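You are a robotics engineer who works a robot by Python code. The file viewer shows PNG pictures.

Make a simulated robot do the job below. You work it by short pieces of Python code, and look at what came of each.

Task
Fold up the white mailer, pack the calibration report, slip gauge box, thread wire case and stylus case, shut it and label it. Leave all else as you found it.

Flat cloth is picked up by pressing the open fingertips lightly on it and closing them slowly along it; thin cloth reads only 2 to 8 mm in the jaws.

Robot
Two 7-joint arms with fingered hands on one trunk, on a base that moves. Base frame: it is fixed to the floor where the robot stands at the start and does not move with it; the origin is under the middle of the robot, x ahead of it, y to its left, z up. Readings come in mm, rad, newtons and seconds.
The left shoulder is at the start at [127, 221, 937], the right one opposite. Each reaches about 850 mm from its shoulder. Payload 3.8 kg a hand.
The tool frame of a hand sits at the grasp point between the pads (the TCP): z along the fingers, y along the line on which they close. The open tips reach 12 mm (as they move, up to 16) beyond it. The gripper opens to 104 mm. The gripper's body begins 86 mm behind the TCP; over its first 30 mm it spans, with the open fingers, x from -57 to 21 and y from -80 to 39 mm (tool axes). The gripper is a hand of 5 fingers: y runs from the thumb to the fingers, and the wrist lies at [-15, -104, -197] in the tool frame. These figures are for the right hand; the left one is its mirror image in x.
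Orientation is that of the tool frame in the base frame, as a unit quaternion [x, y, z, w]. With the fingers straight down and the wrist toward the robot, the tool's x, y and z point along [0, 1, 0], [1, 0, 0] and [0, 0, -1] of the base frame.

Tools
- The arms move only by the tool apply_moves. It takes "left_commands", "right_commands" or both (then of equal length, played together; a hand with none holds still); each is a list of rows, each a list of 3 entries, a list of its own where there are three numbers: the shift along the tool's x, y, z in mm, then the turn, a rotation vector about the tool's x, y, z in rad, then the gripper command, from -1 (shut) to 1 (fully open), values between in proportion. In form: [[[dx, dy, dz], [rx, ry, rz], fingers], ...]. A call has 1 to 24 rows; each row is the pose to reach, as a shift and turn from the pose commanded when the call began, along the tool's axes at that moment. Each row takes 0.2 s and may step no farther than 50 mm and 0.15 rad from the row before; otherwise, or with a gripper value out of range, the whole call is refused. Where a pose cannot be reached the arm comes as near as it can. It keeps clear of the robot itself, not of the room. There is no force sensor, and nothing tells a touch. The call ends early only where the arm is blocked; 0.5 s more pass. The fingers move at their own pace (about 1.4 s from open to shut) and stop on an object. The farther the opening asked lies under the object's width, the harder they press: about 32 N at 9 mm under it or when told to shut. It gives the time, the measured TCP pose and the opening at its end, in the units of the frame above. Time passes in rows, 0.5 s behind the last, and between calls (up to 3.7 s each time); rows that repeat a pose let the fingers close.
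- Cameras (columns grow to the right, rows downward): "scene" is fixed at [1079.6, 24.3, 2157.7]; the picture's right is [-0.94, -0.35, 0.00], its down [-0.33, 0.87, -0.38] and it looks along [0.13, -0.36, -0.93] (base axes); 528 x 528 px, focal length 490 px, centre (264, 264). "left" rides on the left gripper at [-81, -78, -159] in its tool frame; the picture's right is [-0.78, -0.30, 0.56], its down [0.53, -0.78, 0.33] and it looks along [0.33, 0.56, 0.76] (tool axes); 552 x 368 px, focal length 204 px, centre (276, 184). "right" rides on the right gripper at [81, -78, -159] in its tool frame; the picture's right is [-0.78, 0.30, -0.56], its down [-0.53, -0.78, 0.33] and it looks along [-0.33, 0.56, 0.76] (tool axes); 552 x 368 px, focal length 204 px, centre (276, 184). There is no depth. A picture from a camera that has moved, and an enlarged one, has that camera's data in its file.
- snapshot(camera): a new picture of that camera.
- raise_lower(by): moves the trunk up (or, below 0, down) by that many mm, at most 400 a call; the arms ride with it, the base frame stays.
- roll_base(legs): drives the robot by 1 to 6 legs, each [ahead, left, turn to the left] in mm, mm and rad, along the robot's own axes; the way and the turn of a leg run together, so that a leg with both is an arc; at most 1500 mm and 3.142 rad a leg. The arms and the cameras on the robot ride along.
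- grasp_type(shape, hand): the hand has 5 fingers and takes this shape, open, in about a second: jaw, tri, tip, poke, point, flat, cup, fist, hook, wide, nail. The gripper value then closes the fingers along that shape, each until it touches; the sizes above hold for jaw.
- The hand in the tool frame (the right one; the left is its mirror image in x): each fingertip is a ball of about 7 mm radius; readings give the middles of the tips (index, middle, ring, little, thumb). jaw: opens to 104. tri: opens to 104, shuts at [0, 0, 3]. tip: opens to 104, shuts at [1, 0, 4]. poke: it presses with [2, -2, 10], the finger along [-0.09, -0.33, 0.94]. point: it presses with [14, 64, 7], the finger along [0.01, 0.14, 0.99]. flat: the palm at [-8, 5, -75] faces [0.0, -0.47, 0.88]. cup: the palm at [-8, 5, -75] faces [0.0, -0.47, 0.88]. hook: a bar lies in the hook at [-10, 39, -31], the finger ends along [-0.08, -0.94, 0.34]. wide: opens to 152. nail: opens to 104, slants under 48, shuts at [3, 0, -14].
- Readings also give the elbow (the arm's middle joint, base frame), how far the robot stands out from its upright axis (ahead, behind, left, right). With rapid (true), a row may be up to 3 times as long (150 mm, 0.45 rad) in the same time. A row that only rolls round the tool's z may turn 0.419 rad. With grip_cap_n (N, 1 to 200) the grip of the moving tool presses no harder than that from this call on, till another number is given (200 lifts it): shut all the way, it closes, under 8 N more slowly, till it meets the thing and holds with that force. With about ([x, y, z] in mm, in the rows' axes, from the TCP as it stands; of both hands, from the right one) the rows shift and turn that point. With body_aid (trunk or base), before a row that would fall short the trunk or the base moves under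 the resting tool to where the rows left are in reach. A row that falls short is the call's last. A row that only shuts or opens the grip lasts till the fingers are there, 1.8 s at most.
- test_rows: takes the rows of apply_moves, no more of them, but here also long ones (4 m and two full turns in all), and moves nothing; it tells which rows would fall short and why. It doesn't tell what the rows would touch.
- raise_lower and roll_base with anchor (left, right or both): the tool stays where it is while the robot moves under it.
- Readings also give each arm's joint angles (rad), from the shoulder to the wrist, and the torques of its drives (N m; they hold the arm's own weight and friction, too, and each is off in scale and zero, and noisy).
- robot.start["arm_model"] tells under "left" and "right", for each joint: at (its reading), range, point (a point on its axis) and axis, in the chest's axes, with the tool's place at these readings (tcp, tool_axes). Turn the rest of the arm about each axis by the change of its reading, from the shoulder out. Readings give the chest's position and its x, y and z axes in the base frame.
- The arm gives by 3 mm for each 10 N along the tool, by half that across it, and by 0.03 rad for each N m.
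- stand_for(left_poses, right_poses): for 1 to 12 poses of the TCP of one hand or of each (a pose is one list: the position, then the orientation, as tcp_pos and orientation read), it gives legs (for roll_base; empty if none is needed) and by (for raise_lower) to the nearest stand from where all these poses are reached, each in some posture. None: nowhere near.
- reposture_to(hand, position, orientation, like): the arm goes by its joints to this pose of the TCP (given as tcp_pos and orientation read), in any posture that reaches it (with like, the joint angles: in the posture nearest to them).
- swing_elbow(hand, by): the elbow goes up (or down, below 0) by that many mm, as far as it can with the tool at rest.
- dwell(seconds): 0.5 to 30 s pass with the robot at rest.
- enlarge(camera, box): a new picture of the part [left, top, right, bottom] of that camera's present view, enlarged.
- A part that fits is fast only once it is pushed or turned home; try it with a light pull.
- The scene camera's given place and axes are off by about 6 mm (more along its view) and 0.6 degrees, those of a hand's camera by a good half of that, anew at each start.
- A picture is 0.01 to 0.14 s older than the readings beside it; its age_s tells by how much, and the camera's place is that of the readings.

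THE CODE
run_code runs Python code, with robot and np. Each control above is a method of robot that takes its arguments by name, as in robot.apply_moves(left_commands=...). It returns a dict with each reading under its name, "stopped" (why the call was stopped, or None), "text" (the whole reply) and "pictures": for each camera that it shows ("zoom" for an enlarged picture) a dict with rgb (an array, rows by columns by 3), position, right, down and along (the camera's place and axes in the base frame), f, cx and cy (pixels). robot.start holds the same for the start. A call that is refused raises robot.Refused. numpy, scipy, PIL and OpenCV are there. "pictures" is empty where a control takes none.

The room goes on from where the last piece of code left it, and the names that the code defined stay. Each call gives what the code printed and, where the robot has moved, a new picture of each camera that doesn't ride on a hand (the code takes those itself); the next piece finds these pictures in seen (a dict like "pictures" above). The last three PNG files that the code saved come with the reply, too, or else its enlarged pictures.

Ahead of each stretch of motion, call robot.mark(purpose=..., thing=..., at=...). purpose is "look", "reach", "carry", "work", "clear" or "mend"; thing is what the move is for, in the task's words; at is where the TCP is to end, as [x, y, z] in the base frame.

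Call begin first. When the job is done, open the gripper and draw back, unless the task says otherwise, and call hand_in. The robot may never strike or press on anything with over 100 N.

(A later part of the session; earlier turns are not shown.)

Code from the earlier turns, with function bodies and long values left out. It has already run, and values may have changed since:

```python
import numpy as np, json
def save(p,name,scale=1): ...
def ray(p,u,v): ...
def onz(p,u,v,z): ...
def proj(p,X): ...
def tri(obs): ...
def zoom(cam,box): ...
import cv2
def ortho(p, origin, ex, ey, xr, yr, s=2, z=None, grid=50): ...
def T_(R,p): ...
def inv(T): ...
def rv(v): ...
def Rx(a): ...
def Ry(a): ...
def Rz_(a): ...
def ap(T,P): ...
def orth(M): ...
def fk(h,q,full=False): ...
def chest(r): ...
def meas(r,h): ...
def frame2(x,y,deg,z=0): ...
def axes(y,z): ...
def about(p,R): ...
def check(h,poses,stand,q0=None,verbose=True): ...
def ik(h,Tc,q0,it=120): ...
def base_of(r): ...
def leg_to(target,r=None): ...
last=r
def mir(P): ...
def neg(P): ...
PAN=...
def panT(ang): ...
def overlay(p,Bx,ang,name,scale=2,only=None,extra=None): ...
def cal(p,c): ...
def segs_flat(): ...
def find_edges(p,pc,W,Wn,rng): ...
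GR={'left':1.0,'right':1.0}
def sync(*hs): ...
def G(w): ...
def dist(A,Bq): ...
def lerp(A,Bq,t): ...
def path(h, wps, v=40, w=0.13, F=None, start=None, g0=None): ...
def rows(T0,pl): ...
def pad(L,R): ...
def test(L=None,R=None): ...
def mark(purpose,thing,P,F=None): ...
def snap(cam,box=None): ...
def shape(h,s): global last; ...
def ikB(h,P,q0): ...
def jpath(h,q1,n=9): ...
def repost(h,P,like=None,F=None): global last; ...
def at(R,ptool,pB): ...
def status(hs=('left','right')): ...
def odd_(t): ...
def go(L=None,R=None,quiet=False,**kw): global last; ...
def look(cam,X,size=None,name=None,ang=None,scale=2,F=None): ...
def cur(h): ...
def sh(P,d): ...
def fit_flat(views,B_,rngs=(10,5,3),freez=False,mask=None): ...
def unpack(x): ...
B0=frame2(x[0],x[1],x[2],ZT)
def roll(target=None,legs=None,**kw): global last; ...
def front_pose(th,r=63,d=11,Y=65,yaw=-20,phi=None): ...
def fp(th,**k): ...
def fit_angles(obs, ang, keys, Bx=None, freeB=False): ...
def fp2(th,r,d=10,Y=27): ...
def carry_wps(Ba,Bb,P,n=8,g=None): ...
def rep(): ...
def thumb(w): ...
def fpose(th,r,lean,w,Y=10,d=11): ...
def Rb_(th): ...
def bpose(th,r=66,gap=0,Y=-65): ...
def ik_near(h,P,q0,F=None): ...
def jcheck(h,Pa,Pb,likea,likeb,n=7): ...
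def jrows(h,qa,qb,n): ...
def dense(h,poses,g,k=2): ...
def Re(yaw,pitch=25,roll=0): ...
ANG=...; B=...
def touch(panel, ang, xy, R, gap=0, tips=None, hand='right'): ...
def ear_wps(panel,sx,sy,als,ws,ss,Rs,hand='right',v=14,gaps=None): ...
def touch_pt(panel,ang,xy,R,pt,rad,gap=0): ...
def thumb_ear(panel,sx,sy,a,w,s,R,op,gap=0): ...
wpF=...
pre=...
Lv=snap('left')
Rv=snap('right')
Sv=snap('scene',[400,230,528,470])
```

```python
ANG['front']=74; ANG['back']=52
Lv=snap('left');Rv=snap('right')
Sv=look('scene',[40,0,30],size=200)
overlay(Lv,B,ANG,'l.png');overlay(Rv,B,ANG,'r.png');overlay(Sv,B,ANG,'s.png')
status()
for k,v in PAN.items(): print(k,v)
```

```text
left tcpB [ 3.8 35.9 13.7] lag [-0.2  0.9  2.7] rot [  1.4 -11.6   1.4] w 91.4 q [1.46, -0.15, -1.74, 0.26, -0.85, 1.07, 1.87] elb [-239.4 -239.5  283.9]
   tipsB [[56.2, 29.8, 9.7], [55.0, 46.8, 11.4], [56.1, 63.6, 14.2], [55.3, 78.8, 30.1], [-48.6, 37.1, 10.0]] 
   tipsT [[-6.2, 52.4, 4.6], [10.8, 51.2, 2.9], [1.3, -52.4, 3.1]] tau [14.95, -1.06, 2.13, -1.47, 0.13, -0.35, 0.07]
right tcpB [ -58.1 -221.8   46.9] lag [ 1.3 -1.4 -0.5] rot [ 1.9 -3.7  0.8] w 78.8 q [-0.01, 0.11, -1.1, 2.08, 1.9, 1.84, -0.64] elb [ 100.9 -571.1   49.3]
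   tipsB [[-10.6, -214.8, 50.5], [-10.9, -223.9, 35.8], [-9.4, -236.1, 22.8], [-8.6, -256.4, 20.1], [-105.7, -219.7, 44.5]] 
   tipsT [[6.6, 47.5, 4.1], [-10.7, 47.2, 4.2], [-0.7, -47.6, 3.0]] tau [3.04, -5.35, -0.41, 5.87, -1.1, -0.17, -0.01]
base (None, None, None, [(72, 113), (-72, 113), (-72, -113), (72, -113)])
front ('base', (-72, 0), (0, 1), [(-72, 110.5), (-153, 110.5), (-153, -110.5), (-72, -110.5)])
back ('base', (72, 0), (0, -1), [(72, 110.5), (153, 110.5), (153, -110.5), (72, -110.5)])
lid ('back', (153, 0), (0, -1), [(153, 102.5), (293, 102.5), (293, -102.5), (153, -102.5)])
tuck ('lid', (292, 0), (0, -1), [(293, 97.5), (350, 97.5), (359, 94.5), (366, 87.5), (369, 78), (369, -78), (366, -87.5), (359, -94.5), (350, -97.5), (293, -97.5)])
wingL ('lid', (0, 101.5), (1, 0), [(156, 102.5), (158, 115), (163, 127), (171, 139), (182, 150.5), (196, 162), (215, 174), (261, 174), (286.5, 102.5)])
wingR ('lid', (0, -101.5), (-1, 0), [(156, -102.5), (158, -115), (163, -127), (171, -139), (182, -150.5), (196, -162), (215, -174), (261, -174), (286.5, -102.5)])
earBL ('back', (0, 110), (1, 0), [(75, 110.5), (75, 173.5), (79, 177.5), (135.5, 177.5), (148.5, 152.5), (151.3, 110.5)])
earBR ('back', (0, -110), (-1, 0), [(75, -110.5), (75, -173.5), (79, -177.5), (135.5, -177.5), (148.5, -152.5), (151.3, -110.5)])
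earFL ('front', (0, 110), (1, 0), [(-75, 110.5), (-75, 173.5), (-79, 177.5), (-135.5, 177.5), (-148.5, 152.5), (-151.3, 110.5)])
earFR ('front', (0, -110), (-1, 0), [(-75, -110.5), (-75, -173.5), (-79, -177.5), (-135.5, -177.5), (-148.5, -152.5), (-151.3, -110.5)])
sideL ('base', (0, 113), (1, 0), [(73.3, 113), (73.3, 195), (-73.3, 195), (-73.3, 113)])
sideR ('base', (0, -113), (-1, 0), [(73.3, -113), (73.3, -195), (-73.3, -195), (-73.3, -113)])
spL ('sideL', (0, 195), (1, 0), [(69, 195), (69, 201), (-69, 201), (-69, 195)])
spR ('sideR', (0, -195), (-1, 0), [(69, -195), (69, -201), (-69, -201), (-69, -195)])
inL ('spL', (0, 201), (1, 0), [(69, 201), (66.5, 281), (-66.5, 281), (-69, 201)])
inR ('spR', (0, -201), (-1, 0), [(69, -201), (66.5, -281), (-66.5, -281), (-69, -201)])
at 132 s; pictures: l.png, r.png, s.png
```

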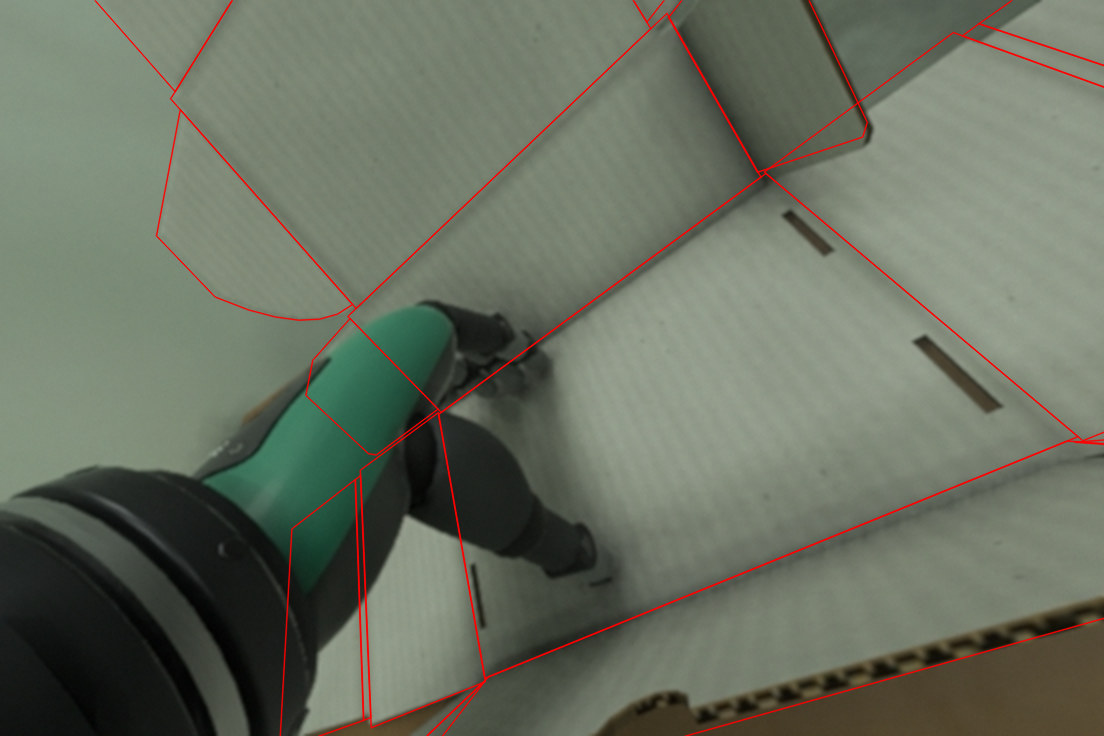

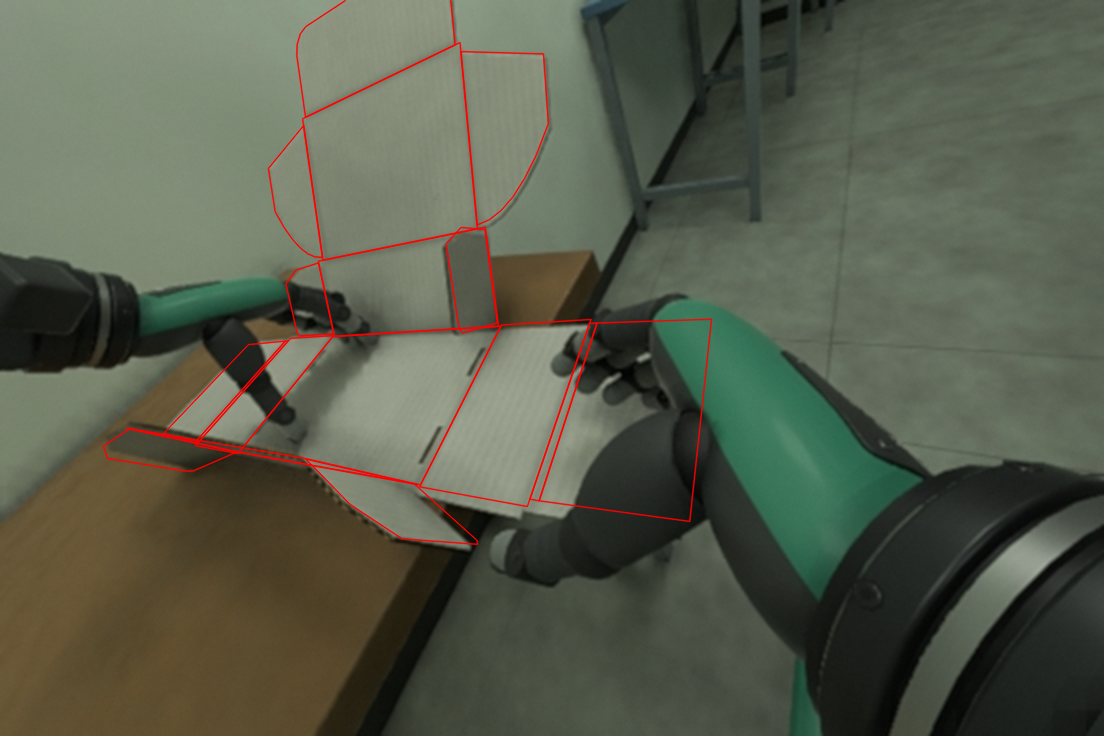

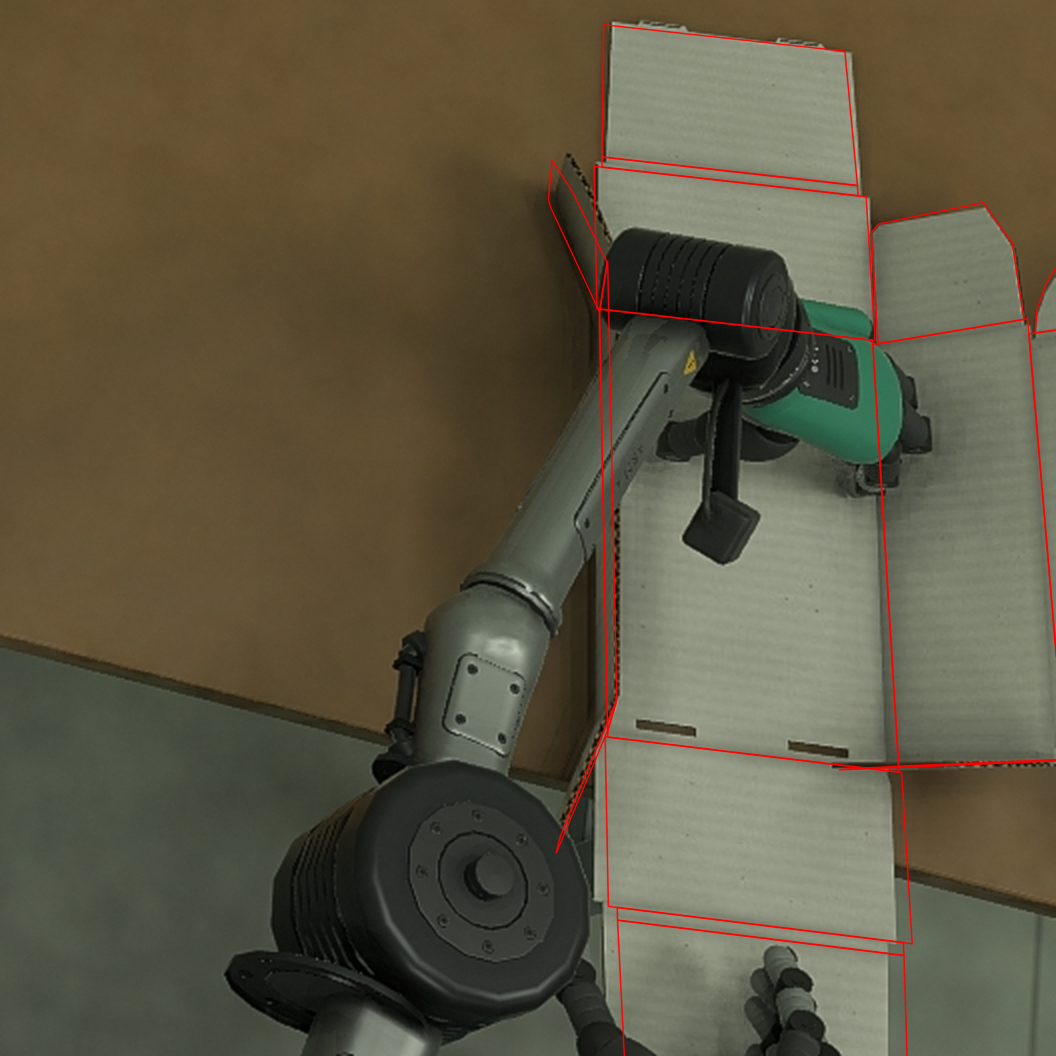

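```python
obs=[(Sv,'base',(-38,-107.1),666,728),(Sv,'base',(38,-107.1),818,749),(Sv,'inL',(-66.5,281),611,22),(Sv,'inL',(66.5,281),852,52),
(Sv,'sideR',(-73.3,-195),595,900),(Sv,'sideR',(73.3,-195),896,940),(Sv,'earFL',(-135.5,177.5),569,153),
(Lv,'base',(38,-107.1),808,233),(Lv,'base',(-38,-107.1),958,374),(Rv,'base',(38,-107.1),476,361),(Rv,'base',(-38,-107.1),430,445),
(Rv,'sideR',(-73.3,-195),521,513),(Rv,'earFR',(-135.5,-177.5),398,538),(Rv,'earFR',(-77,-176),472,547)]
a2,B2=fit_angles(obs,ANG,['front','earFL','earFR'],freeB=True)
overlay(Lv,B2,a2,'l.png');overlay(Rv,B2,a2,'r.png');overlay(Sv,B2,a2,'s.png')
```

```text
{'front': np.float64(75.8), 'earFL': np.float64(-17.5), 'earFR': np.float64(-18.4)} [-2.7  1.2 -1.2] res [0.1 0.7 0.8 0.6 0.7 1.5 1.3 1.4 1.2 0.7 1.3 2.6 1.3 0.6]
at 132 s; pictures: l.png, r.png, s.png
```

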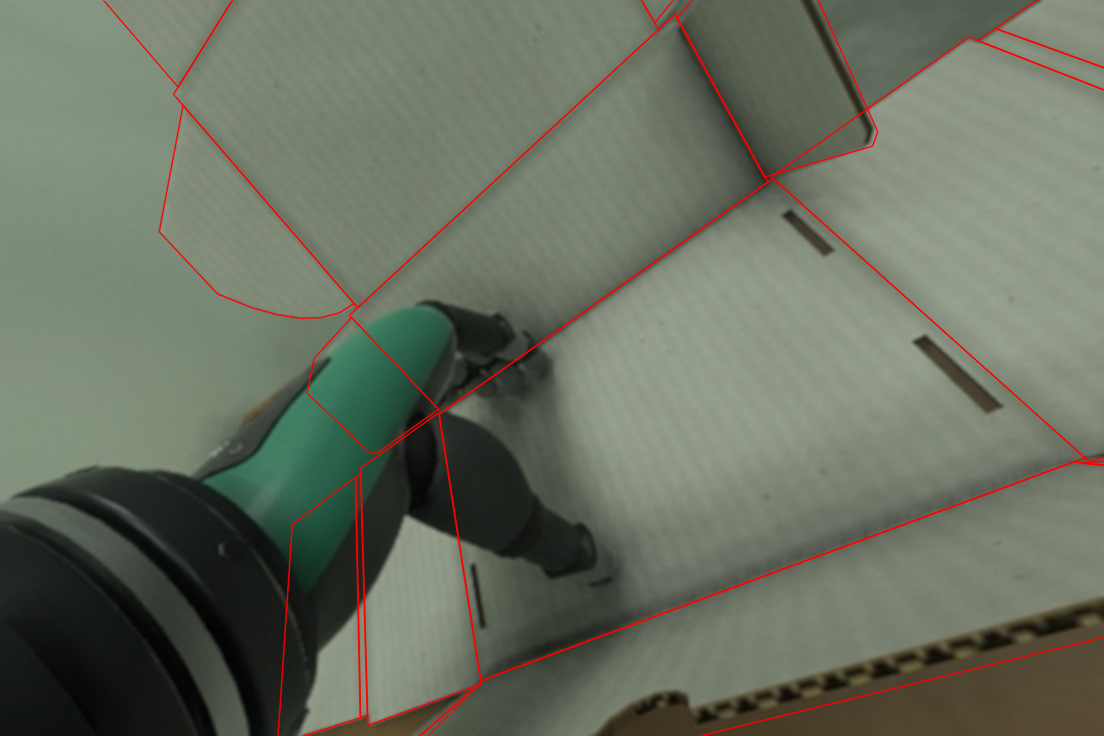

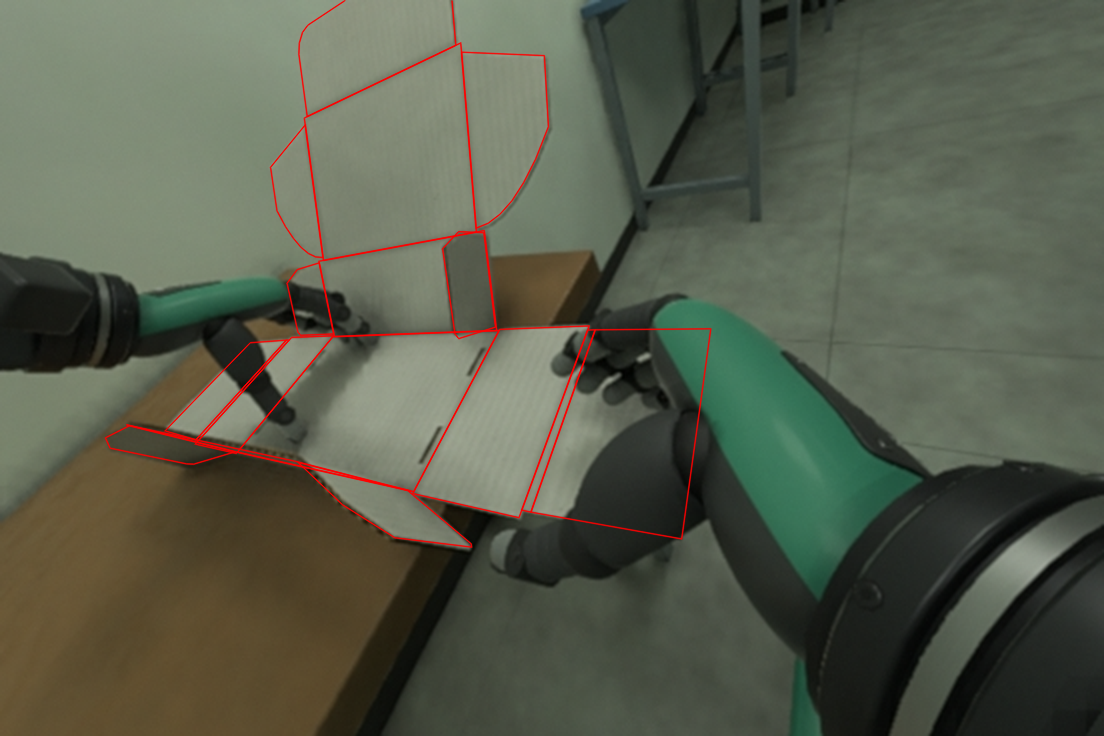

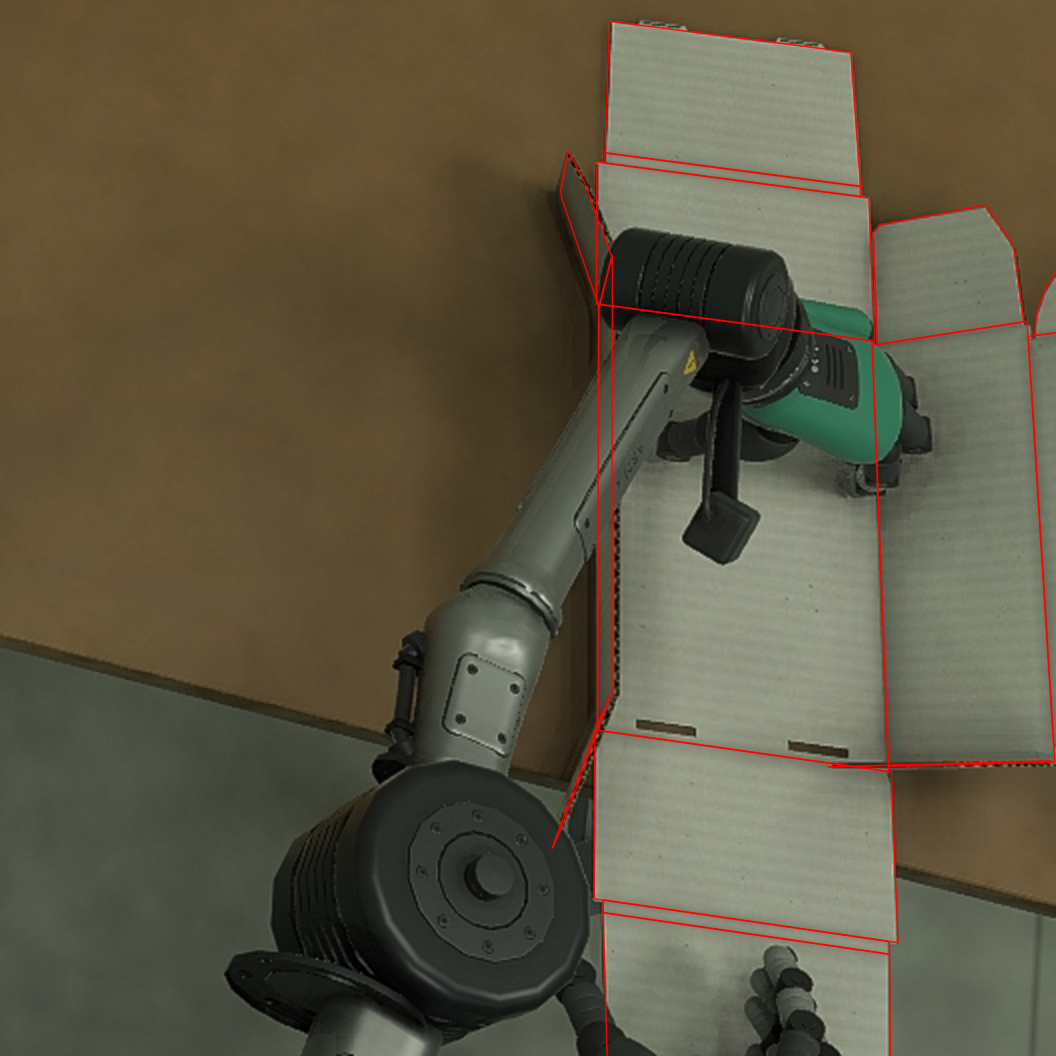

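```python
B=B2;ANG=a2;ANG['earBR']=76
print([ (np.round(j['range'],2).tolist()) for j in robot.start['arm_model']['right']['joints']] if 'joints' in robot.start['arm_model']['right'] else robot.start['arm_model']['right'])
try:
    for w in wpF: print(np.round(w[0][:3,3],1), np.round(w[0][:3,2],2), w[1:])
except Exception as e: print(e)
```

```text
{'at': [-0.76271, 1.25524, 2.40157, 2.10975, 1.96768, -2.0101, 0.34784], 'range': [[-1.15192, 2.96706], [-0.40143, 2.56563], [-2.56563, 2.56563], [0.03491, 2.51327], [-2.86234, 2.86234], [-2.00713, 2.00713], [-3.00197, 3.00197]], 'point': [[39.6, -152.0, 0.2], [39.6, -221.0, 0.2], [20.8, -304.3, -19.5], [-25.7, -504.8, -36.6], [-29.2, -499.7, 72.3], [-22.2, -431.0, 284.4], [26.2, -430.9, 258.1]], 'axis': [[0.0, -1.0, 0.0001], [-0.7232, 0.0001, 0.6906], [-0.2144, -0.9506, -0.2244], [-0.9725, 0.2293, -0.042], [0.0316, 0.3083, 0.9508], [0.1629, -0.9401, 0.2995], [0.8791, 0.0005, -0.4767]], 'slides': [False, False, False, False, False, False, False], 'tcp': [154.7, -415.8, 148.3], 'tool_axes': [[-0.0005, 1.0, 0.0002], [0.9097, 0.0003, 0.4152], [0.4152, 0.0004, -0.9097]]}
[ -52.5 -154.4   47.4] [ 0.   0.8 -0.5] (0.5384615384615385, 13)
[ -30.2 -163.4   46.6] [ 0.   0.8 -0.5] (0.5384615384615385, 13)
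[  -9.  -161.8   45.9] [ 0.   0.8 -0.5] (0.5, 13)
[   8.4 -151.1   45.2] [ 0.   0.8 -0.5] (0.42307692307692313, 13)
[  16.6 -132.7   44.9] [ 0.   0.8 -0.5] (0.3076923076923077, 13)
[  17.9 -110.3   44.7] [-0.   0.8 -0.5] (0.1923076923076923, 13)
[ 12.9 -88.2  44.9] [-0.1  0.8 -0.5] (0.1923076923076923, 13)
[  0.6 -69.9  45.3] [-0.1  0.8 -0.5] (0.23076923076923084, 13)
at 132 s; pictures: none, as the robot has not moved
```

```python
from matplotlib.path import Path as MP
```

```text
Traceback (most recent call last):
  File "code73", line 2, in <module>
    from matplotlib.path import Path as MP
ModuleNotFoundError: No module named 'matplotlib'
at 132 s; pictures: none, as the robot has not moved
```

```python
def hand_sph(w,hand='right'):
    S=[];N=[];h=w/2
    for nm,x,dz in(('idx',6.5,0),('mid',-10.5,0),('ring',-27.5,-4),('lit',-43,-18)):
        ch=np.array([[x,h+7,3.5+dz,8],[x,h*0.82+17,-18+dz*.8,9],[x,h*0.55+28,-42+dz*.5,10],[x,28,-76,12]])
        for i in range(3):
            for t in(0,.5): S.append(ch[i]*(1-t)+ch[i+1]*t);N.append(nm+str(i))
        S.append(ch[3]);N.append(nm+'3')
    ch=np.array([[0,-h-8,3,9],[0,-h*0.85-14,-26,11],[0,-h*0.5-26,-56,14],[-4,-42,-92,19]])
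    for i in range(3):
        for t in(0,.33,.67): S.append(ch[i]*(1-t)+ch[i+1]*t);N.append('th'+str(i))
    for x in(5,-18,-41):
        for y,z in((20,-90),(-5,-98),(-30,-108),(-55,-125)): S.append([x,y,z,17]);N.append('palm')
    for t in np.linspace(0,1,4): S.append([-15,-60-44*t,-135-62*t,38]);N.append('wrist')
    S.append([81,-78,-159,24]);N.append('cam');S.append([50,-85,-165,14]);N.append('cam')
    S=np.array(S,float)
    if hand=='left': S[:,0]*=-1
    return S,N
def pdist(poly,P):
    # P in panel frame; board from z=-3..0
    poly=np.array(poly,float);a=poly;b=np.roll(poly,-1,0);d=b-a
    t=np.clip(((P[:,None,:2]-a)*d).sum(2)/(d*d).sum(1),0,1);e=np.linalg.norm(P[:,None,:2]-(a+t[...,None]*d),axis=2).min(1)
    ins=np.array([cv2.pointPolygonTest(poly.astype(np.float32),(float(p[0]),float(p[1])),False)>=0 for p in P])
    e[ins]=0;return np.hypot(e,P[:,2]+1.5)-1.5
def clear(P,w,ang,hand='right',thr=12,skip=()):
    S,N=hand_sph(w,hand);X=ap(P,S[:,:3]);Ts=panT(ang);out=[]
    for k,(par,hp,ax,poly) in PAN.items():
        if k in skip: continue
        d=pdist(poly,ap(inv(Ts[k]),X))-S[:,3];i=d.argmin()
        if d[i]<thr: out.append(f'{k}:{N[i]} {d[i]:.0f}')
    X0=ap(inv(B0)@B,X);dx=np.maximum(-172-X0[:,0],0);dy=np.maximum(-315-X0[:,1],0);dz=np.maximum(X0[:,2],0)+np.maximum(-45-X0[:,2],0)
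    d=np.sqrt(dx**2+dy**2+dz**2)-S[:,3];i=d.argmin()
    if d[i]<thr: out.append(f'bench:{N[i]} {d[i]:.0f}')
    return out
def W_(g): return (g+1)*52
als=[-18,10,35,60,85,110,130,146];ss=[52,52,52,52,52,52,52,50];ops=[80,80,80,76,70,62,62,62];yw=[0,0,0,0,0,2,6,10]
wpF=[thumb_ear('earFR',-1,-1,a,42,s,Re(y,32),o) for a,s,o,y in zip(als,ss,ops,yw)]
pre=[(at(Re(0,32),thumb(80),[-130,-208,43]),G(80)),(at(Re(0,32),thumb(80),[-132,-180,42]),G(80))]
print(cur('right')[:3,3], ap(cur('right'),thumb(80)))
for p,a in zip(pre+wpF,[-18,-18]+als): print(a,p[0][:3,3],ap(p[0],thumb(W_(p[1]))),clear(p[0],W_(p[1]),dict(ANG,earFR=a)))
print(ap(panT(ANG)['earFR'],[-114,-177.5,0]))
```

```text
[ -52.1 -222.8   47.4] [-100.1 -221.2   45.8]
-18 [ -82.  -210.5   44.6] [-130. -208.   43.] ['inR:lit0 5']
-18 [ -84.  -182.5   43.6] [-132. -180.   42.] ['sideR:ring0 10', 'spR:ring0 10', 'inR:lit0 4']
-18 [ -60.9 -158.3   38.4] [-108.9 -155.7   36.8] ['earFR:th0 -9', 'sideR:lit0 -1', 'spR:lit0 -1', 'inR:lit0 2']
10 [ -37.  -165.8   44.4] [ -85.  -163.3   42.8] ['earFR:th0 -1', 'sideR:lit0 6', 'spR:lit0 5', 'inR:lit0 5']
35 [ -14.9 -162.    50. ] [ -62.9 -159.5   48.4] ['earFR:th0 0', 'sideR:lit0 11', 'spR:lit0 10', 'inR:lit0 11']
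60 [   1.6 -148.9   54.7] [ -44.4 -146.4   53.1] ['earBR:idx0 7', 'earFR:th0 0']
85 [   9.9 -129.    57.5] [ -33.1 -126.5   55.9] ['earBR:idx0 -8', 'earFR:th0 -0']
110 [   8.1 -104.7   58.1] [ -30.9 -103.5   56.5] ['earBR:mid1 -10', 'earFR:th0 -0']
130 [  2.9 -84.2  56.7] [-36.2 -85.8  55.2] ['earBR:ring1 -10', 'earFR:th0 -0']
146 [ -6.7 -71.   54.4] [-45.5 -75.3  52.8] ['earBR:ring2 -10', 'earFR:th0 -0']
[-103.  -174.    38.3]
at 132 s; pictures: none, as the robot has not moved
```

```python
def quant(p,g0):
    out=[];g=g0
    for i,(P,gg) in enumerate(p):
        if abs(gg-g)>=0.07: g=gg
        out.append((P,g))
    return out
als=[-18,10,35,60,85,110,130,146];ss=[52,52,52,52,52,52,52,50];ops=[80,80,68,42,22,22,22,22];yw=[0,0,0,0,0,2,6,10];ws=[50,48,45,42,40,40,40,40];gp=[11,1,0,0,0,0,0,0]
wpF=[thumb_ear('earFR',-1,-1,a,w,s,Re(y,30),o,g) for a,s,o,y,w,g in zip(als,ss,ops,yw,ws,gp)]
pre=[(at(Re(0,31),thumb(80),[-128,-203,47]),G(80)),(at(Re(0,30),thumb(80),[-133,-178,46]),G(80))]
for p,a in zip(pre+wpF,[-18,-18]+als): print(a,p[0][:3,3],ap(p[0],thumb(W_(p[1]))),clear(p[0],W_(p[1]),dict(ANG,earFR=a)))
for a in (130,146):
    p=wpF[als.index(a)];print(clear(p[0],22,dict(ANG,earFR=a-12,front=62)))
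pR=quant(path('right',[(p,g,22) for p,g in pre]+[(p,g,14) for p,g in wpF]),GR['right'])
test(None,pR)
```

```text
-18 [ -80.  -205.6   48.5] [-128. -203.   47.] ['inR:lit0 8']
-18 [ -85.  -180.6   47.5] [-133. -178.   46.] ['spR:lit0 12', 'inR:lit0 7']
-18 [ -73.  -154.9   43.5] [-121.  -152.3   42. ] ['earFR:th1 0', 'sideR:lit0 3', 'spR:lit0 4', 'inR:lit0 7']
10 [ -39.4 -166.1   49.9] [ -87.4 -163.5   48.4] ['earFR:th0 0', 'sideR:lit0 10', 'spR:lit0 9', 'inR:lit0 9']
35 [ -21.6 -162.1   52.8] [ -63.6 -159.5   51.3] ['earFR:th0 0']
60 [ -15.4 -149.    54.6] [ -44.4 -146.4   53.1] ['earFR:th0 0']
85 [ -13.6 -129.1   55.5] [ -32.6 -126.5   54. ] ['earBR:mid0 11', 'earFR:th0 0']
110 [ -11.4 -105.4   56. ] [ -30.4 -103.5   54.5] ['earBR:mid1 2', 'earFR:th0 -0']
130 [-16.5 -86.4  54.7] [-35.7 -85.8  53.2] ['earBR:ring2 -4', 'earFR:th0 -0']
146 [-25.9 -74.5  52.4] [-45.  -75.3  50.9] ['base:lit0 12', 'earBR:lit2 -2', 'earFR:th0 -0']
['earBR:ring2 -4', 'earFR:th0 -7']
['base:lit0 12', 'earBR:lit2 -2', 'earFR:th0 -5']
16 rows: every row is in reach
right fingertips at the last pose, as now bent (base frame): [[624.0, -401.0, 906.0], [620.0, -393.0, 891.0], [615.0, -383.0, 878.0], [606.0, -364.0, 874.0], [710.0, -360.0, 901.0]]
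at 132 s; pictures: scene
```

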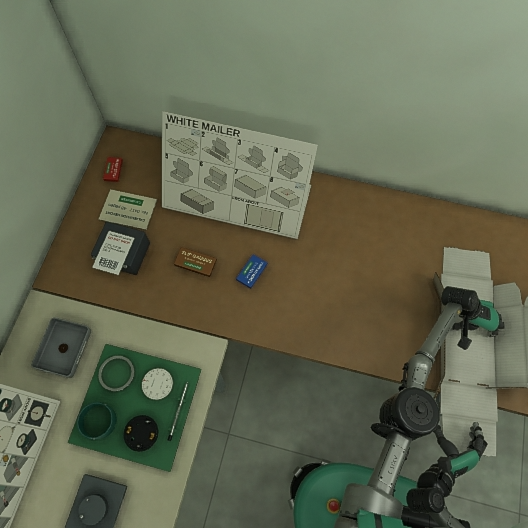

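```python
ss=[52,52,52,52,51,49,48,47];gp=[13,1,0,0,0,0,0,0];yw=[0,0,0,0,0,0,0,2];ws=[52,48,45,42,40,40,40,40]
als=[-18,10,35,60,85,110,132,152]
wpF=[thumb_ear('earFR',-1,-1,a,w,s,Re(y,30),o,g) for a,s,o,y,w,g in zip(als,ss,ops,yw,ws,gp)]
pR=quant(path('right',[(p,g,22) for p,g in pre]+[(p,g,14) for p,g in wpF]),GR['right'])
mark('work','white mailer: near front ear',wpF[-1][0])
go(None,pR)
Lv=snap('left');Rv=snap('right');Sv=look('scene',[0,-40,30],size=130)
A=dict(ANG,earFR=135,front=68)
overlay(Lv,B,A,'l.png');overlay(Rv,B,A,'r.png');overlay(Sv,B,A,'s.png')
```

```text
right tcpB [-29.3 -79.4  52.2] lag [ 1.7 -3.4  1.1] rot [-5.3 -3.5 -2.4] w 19.9 q [0.27, 0.01, -0.86, 1.8, 2.13, 1.64, -0.68] elb [ 100.6 -487.4   58.1]
   tipsB [[-15.6, -74.5, 57.2], [-13.3, -82.6, 41.3], [-15.0, -93.5, 27.7], [-6.6, -110.7, 20.8], [-39.7, -78.4, 52.6]] 
   tipsT [[6.5, 13.9, 1.4], [-11.3, 15.9, 2.4], [1.1, -10.3, 1.0]] tau [7.07, -3.88, 2.61, 5.21, -0.67, -0.61, 0.04]
at 136 s; pictures: scene, l.png, r.png, s.png
```

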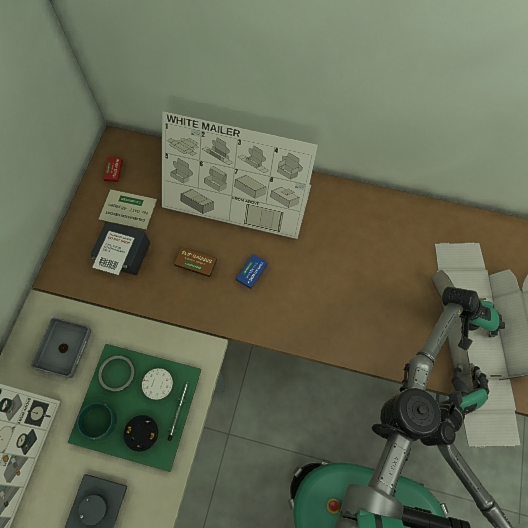

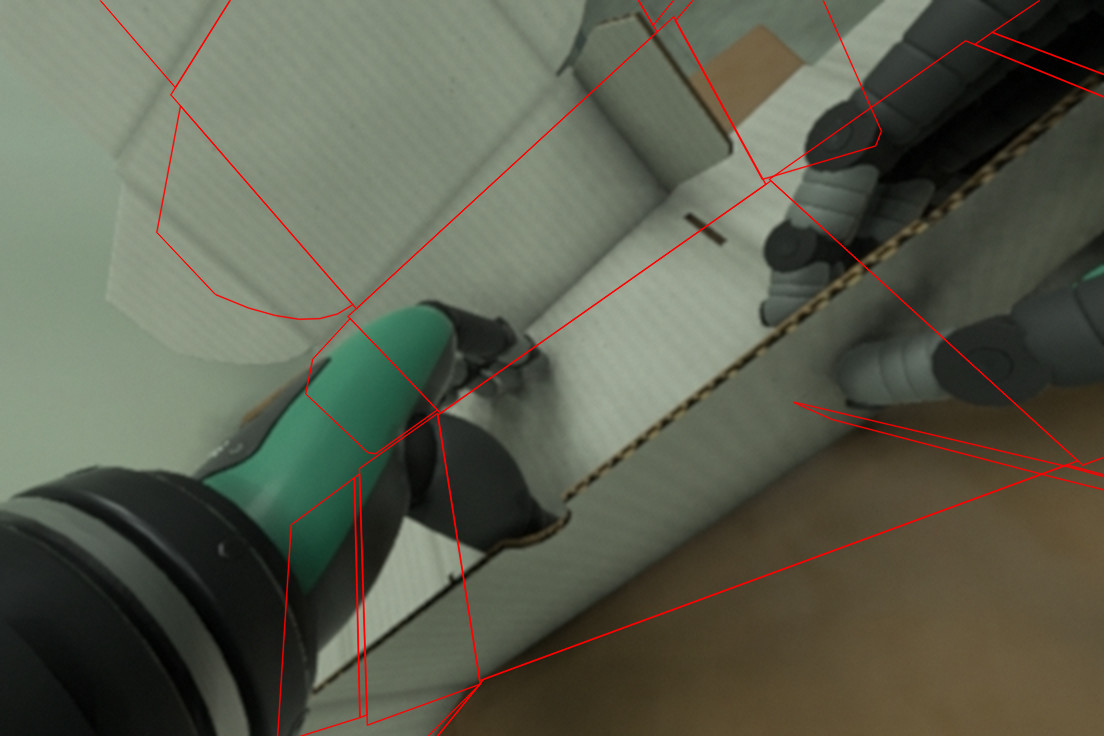

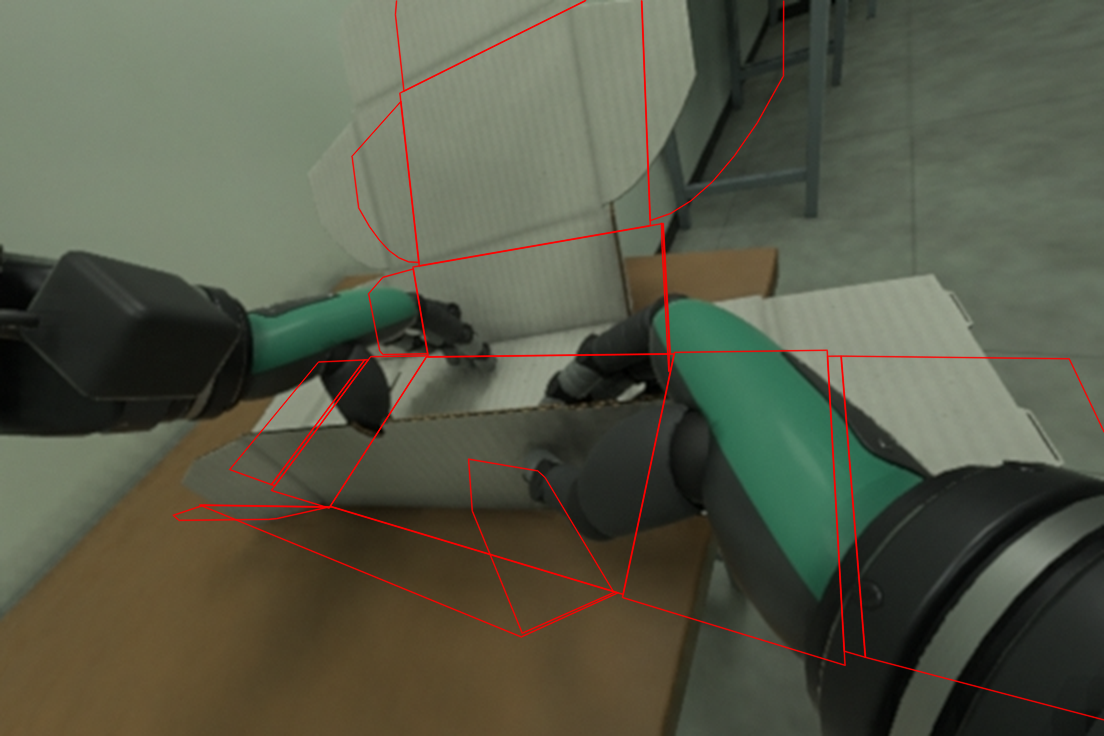

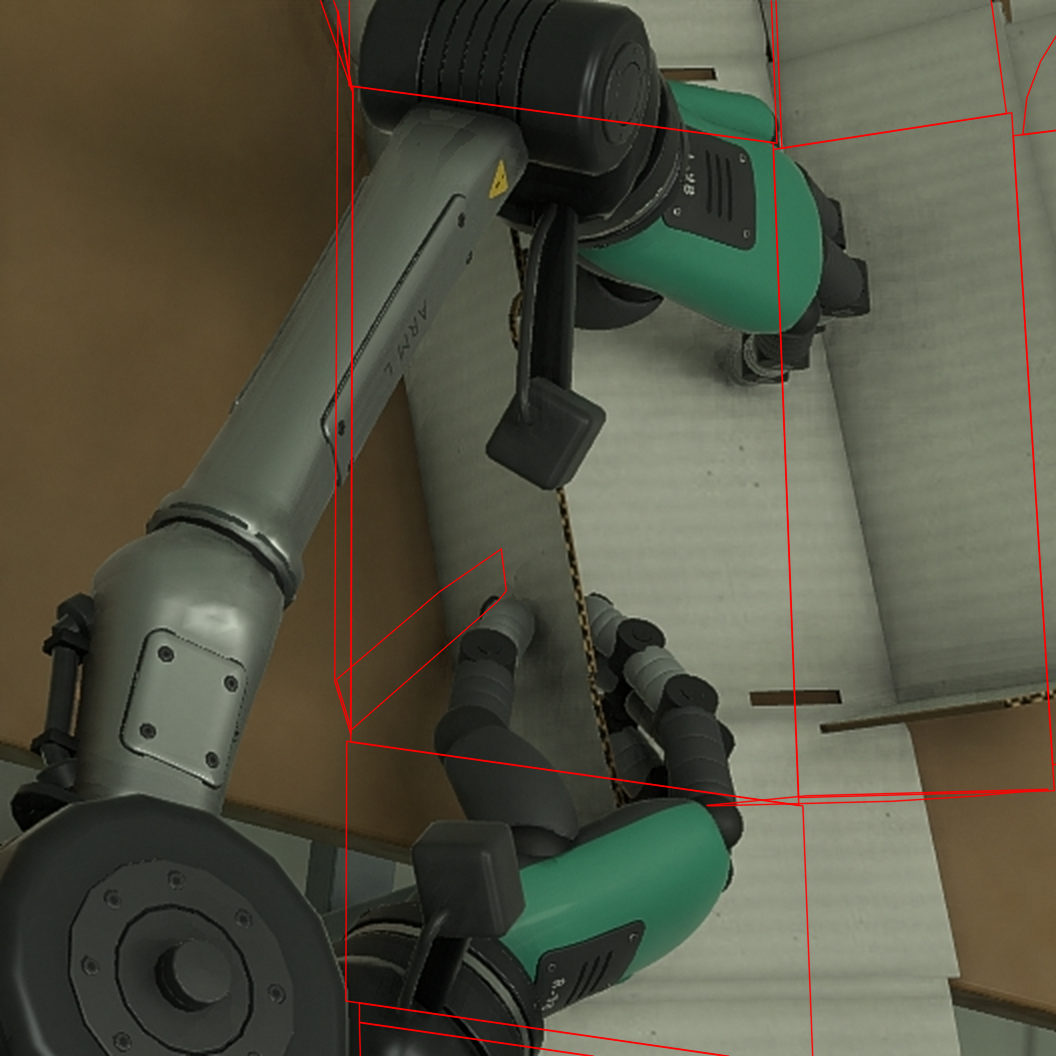

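```python
obs=[(Sv,'base',(38,-107.1),796,697),(Sv,'base',(49.5,107.1),716,73),(Sv,'sideR',(73.3,-195),960,976),(Lv,'base',(38,-107.1),705,229),(Rv,'inR',(66.5,-281),934,276),
(Lv,'front',(-153,-11),566,498),(Sv,'front',(-153,-11),519,345),(Rv,'earFL',(-135.5,177.5),192,462),(Lv,'earBR',(77,-176),731,150),(Sv,'earBR',(77,-176),822,729),(Lv,'earBR',(135.5,-177.5),638,14),(Rv,'back',(153,-110.5),612,203)]
a2,B2=fit_angles(obs,dict(ANG,front=110),['front','earFL','earBR','back'],freeB=True)
a2['earFR']=0
overlay(Lv,B2,a2,'l.png');overlay(Rv,B2,a2,'r.png');overlay(Sv,B2,a2,'s.png')
```

```text
{'front': np.float64(94.3), 'earFL': np.float64(-6.1), 'earBR': np.float64(78.4), 'back': np.float64(53.5)} [19.5 22.1  8.5] res [0.5 0.7 0.2 1.5 0.1 3.9 3.  1.4 0.3 0.8 1.1 1.2]
at 136 s; pictures: l.png, r.png, s.png
```

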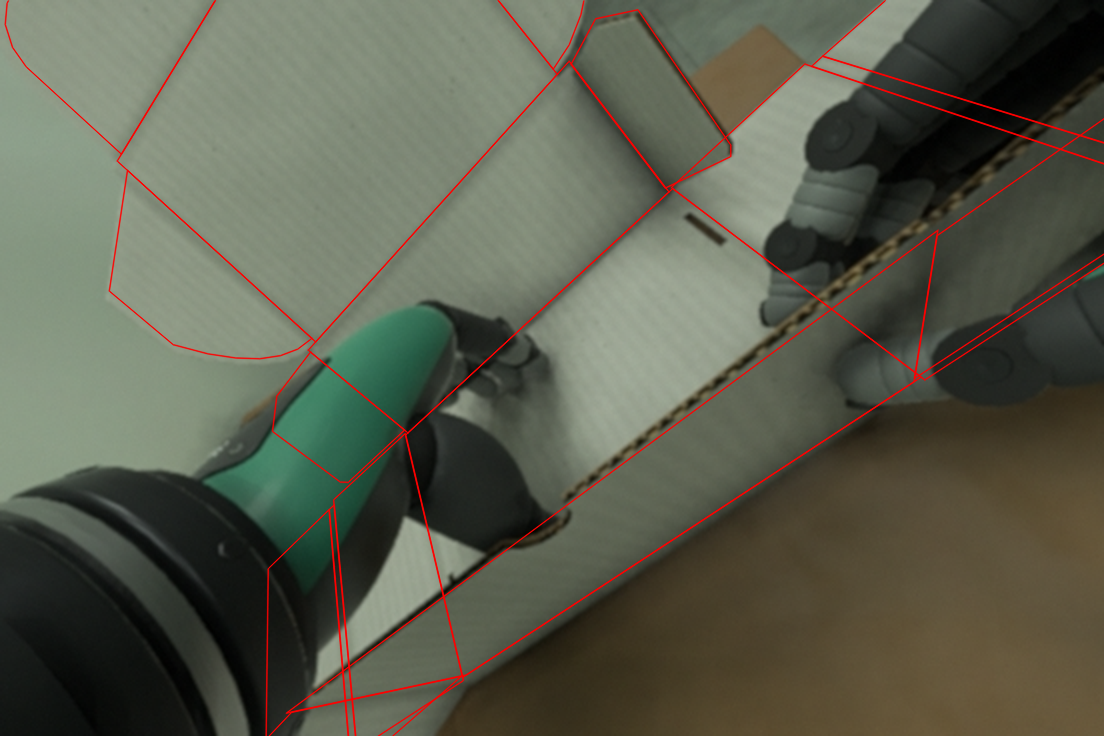

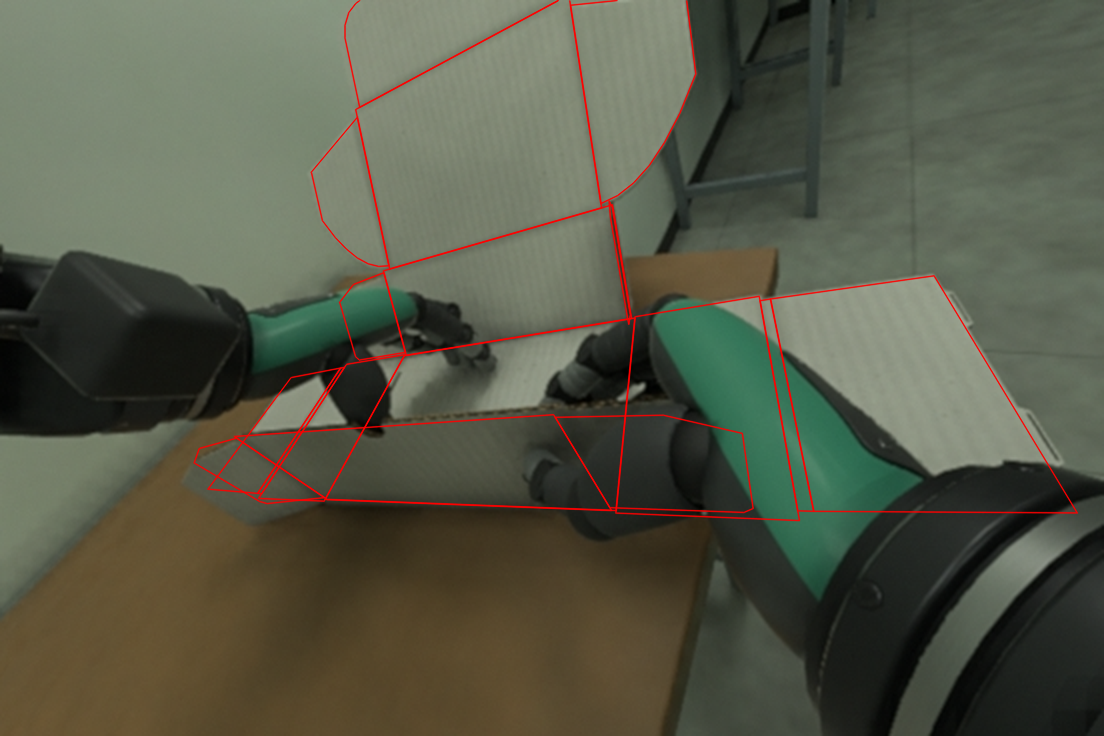

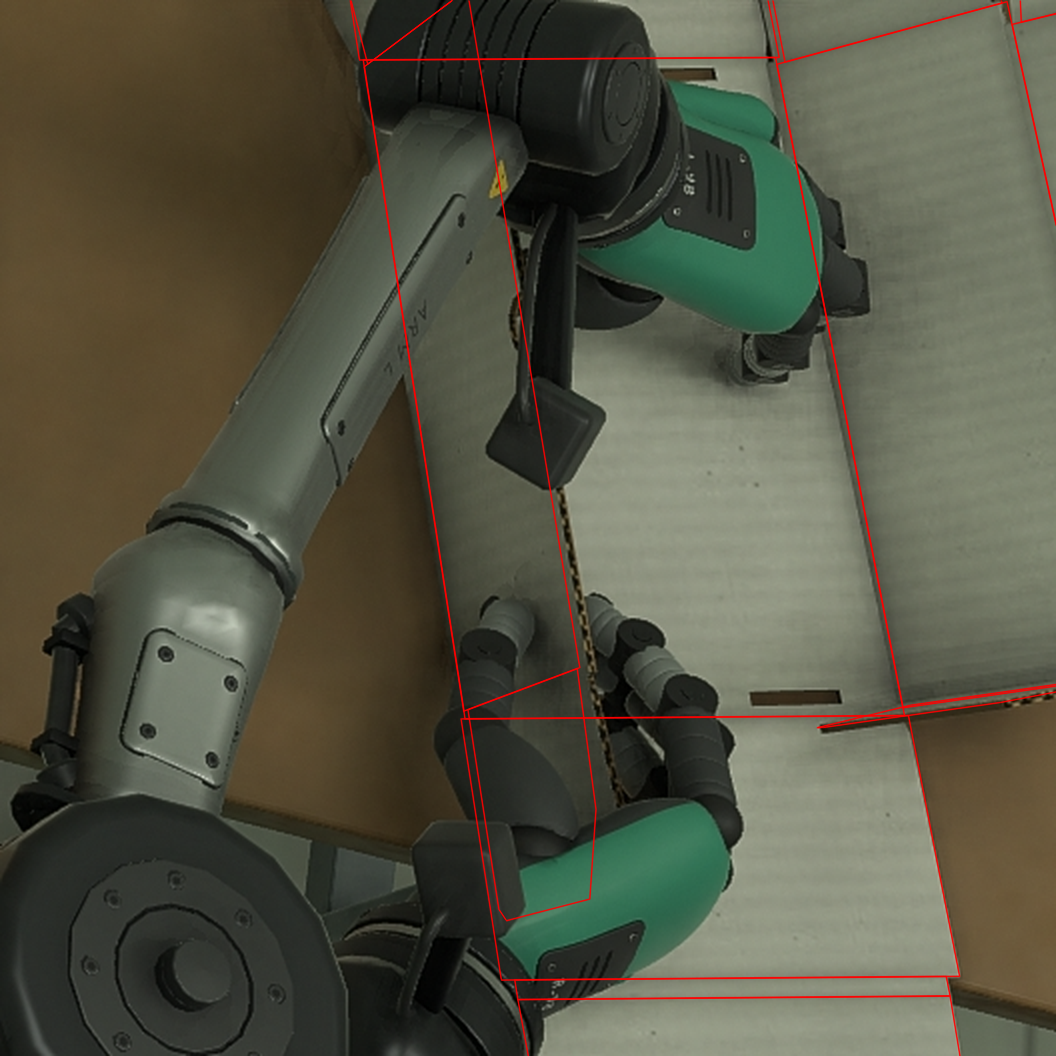

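```python
B=B2;ANG=a2;ANG['front']=97;ANG['earFR']=0;ANG['earFL']=-15
print(cur('left')[:3,3],cur('right')[:3,3],ap(inv(B)@meas(last,'right'),last['right_fingertips']))
Rr=Re(-6,32)
PL=cur('left').copy();PL[2,3]-=5.5
back=[(at(Rr,thumb(44),[-83,-125,50]),G(44),25),(at(Rr,thumb(66),[-85,-163,47]),G(66),25)]
A0=dict(ANG);ANG['front']=93
w1=[thumb_ear('earFR',-1,-1,a,w,s,Rr,66) for a,w,s in((10,42,54),(35,42,54),(55,42,54))]
for p,a in zip(back+w1,[0,0,10,35,55]): print(a,p[0][:3,3],ap(p[0],thumb(W_(p[1]))),clear(p[0],W_(p[1]),dict(ANG,earFR=a)))
pR=quant(path('right',back+[(p,g,12) for p,g in w1]),GR['right'])
pL=path('left',[(PL,None,2)])
test(pL,pR)
```

```text
[-11.6  13.7  11. ] [-64.5 -89.6  51.1] [[ -49.   -90.4   57.2]
 [ -47.9  -98.7   41.3]
 [ -51.2 -109.2   27.7]
 [ -45.4 -127.5   20.8]
 [ -73.4  -90.6   52.6]]
0 [ -53.4 -130.7   51.6] [ -83. -125.   50.] ['front:th0 8', 'earFR:th0 1']
0 [ -44.5 -169.8   48.6] [ -85. -163.   47.] ['earFR:th0 3', 'spR:lit0 11', 'inR:lit0 9']
10 [ -31.7 -172.1   46.5] [ -72.2 -165.3   44.9] ['earFR:th0 -0', 'spR:lit0 10', 'inR:lit0 7']
35 [  -8.2 -167.9   45.2] [ -48.7 -161.1   43.6] ['earFR:th0 -0', 'sideR:lit0 10', 'spR:lit0 7', 'inR:lit0 6']
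55 [   8.  -157.6   44.4] [ -32.5 -150.8   42.8] ['earFR:th0 -0', 'sideR:lit0 5', 'spR:lit0 5', 'inR:lit0 5', 'bench:lit0 9']
9 rows: every row is in reach
left fingertips at the last pose, as now bent (base frame): [[608.0, -497.0, 850.0], [610.0, -514.0, 852.0], [614.0, -530.0, 855.0], [618.0, -545.0, 871.0], [707.0, -480.0, 851.0]]
right fingertips at the last pose, as now bent (base frame): [[565.0, -346.0, 898.0], [561.0, -338.0, 884.0], [559.0, -326.0, 871.0], [548.0, -310.0, 865.0], [588.0, -335.0, 895.0]]
at 136 s; pictures: scene
```

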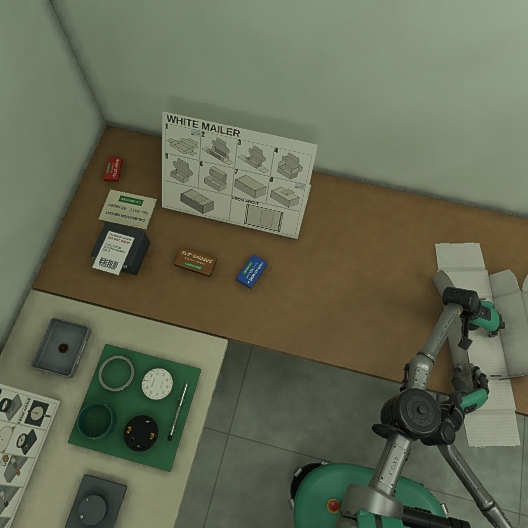

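```python
mark('mend','white mailer: near front ear',w1[-1][0])
go(pL,pR)
Lv=snap('left');Rv=snap('right');Sv=look('scene',[0,-40,30],size=130)
A=dict(ANG,earFR=55,front=93)
overlay(Lv,B,A,'l.png');overlay(Rv,B,A,'r.png');overlay(Sv,B,A,'s.png')
```

```text
left tcpB [-11.3  14.2  13.6] lag [0.3 0.5 8.1] rot [  6.1 -10.3   3. ] w 91.8 q [1.46, -0.19, -1.83, 0.2, -0.74, 1.08, 1.83] elb [-278.8 -235.8  281.6]
   tipsB [[39.6, 1.6, 9.3], [44.0, 20.4, 11.1], [44.1, 35.2, 14.2], [45.2, 50.3, 30.1], [-62.1, 21.6, 8.4]] 
   tipsT [[-6.3, 52.1, 4.7], [12.9, 54.1, 3.1], [1.0, -51.3, 4.7]] tau [8.62, -0.63, -0.32, -2.3, -0.91, 0.38, -0.05]
right tcpB [   5.  -161.2   46.6] lag [-3.  -3.6  2.2] rot [5.6 1.6 8.1] w 69.9 q [0.08, 0.3, -0.79, 2.13, 2.22, 1.61, -0.7] elb [  72.8 -581.2   55.4]
   tipsB [[45.6, -158.6, 49.1], [44.8, -167.6, 35.6], [43.2, -180.3, 22.6], [43.2, -197.8, 17.2], [-37.8, -154.2, 44.7]] 
   tipsT [[5.6, 40.1, 4.2], [-10.6, 40.2, 3.6], [-0.2, -43.3, 3.5]] tau [6.18, -0.63, 4.27, 5.15, -1.5, 0.08, -0.01]
at 139 s; pictures: scene, l.png, r.png, s.png
```

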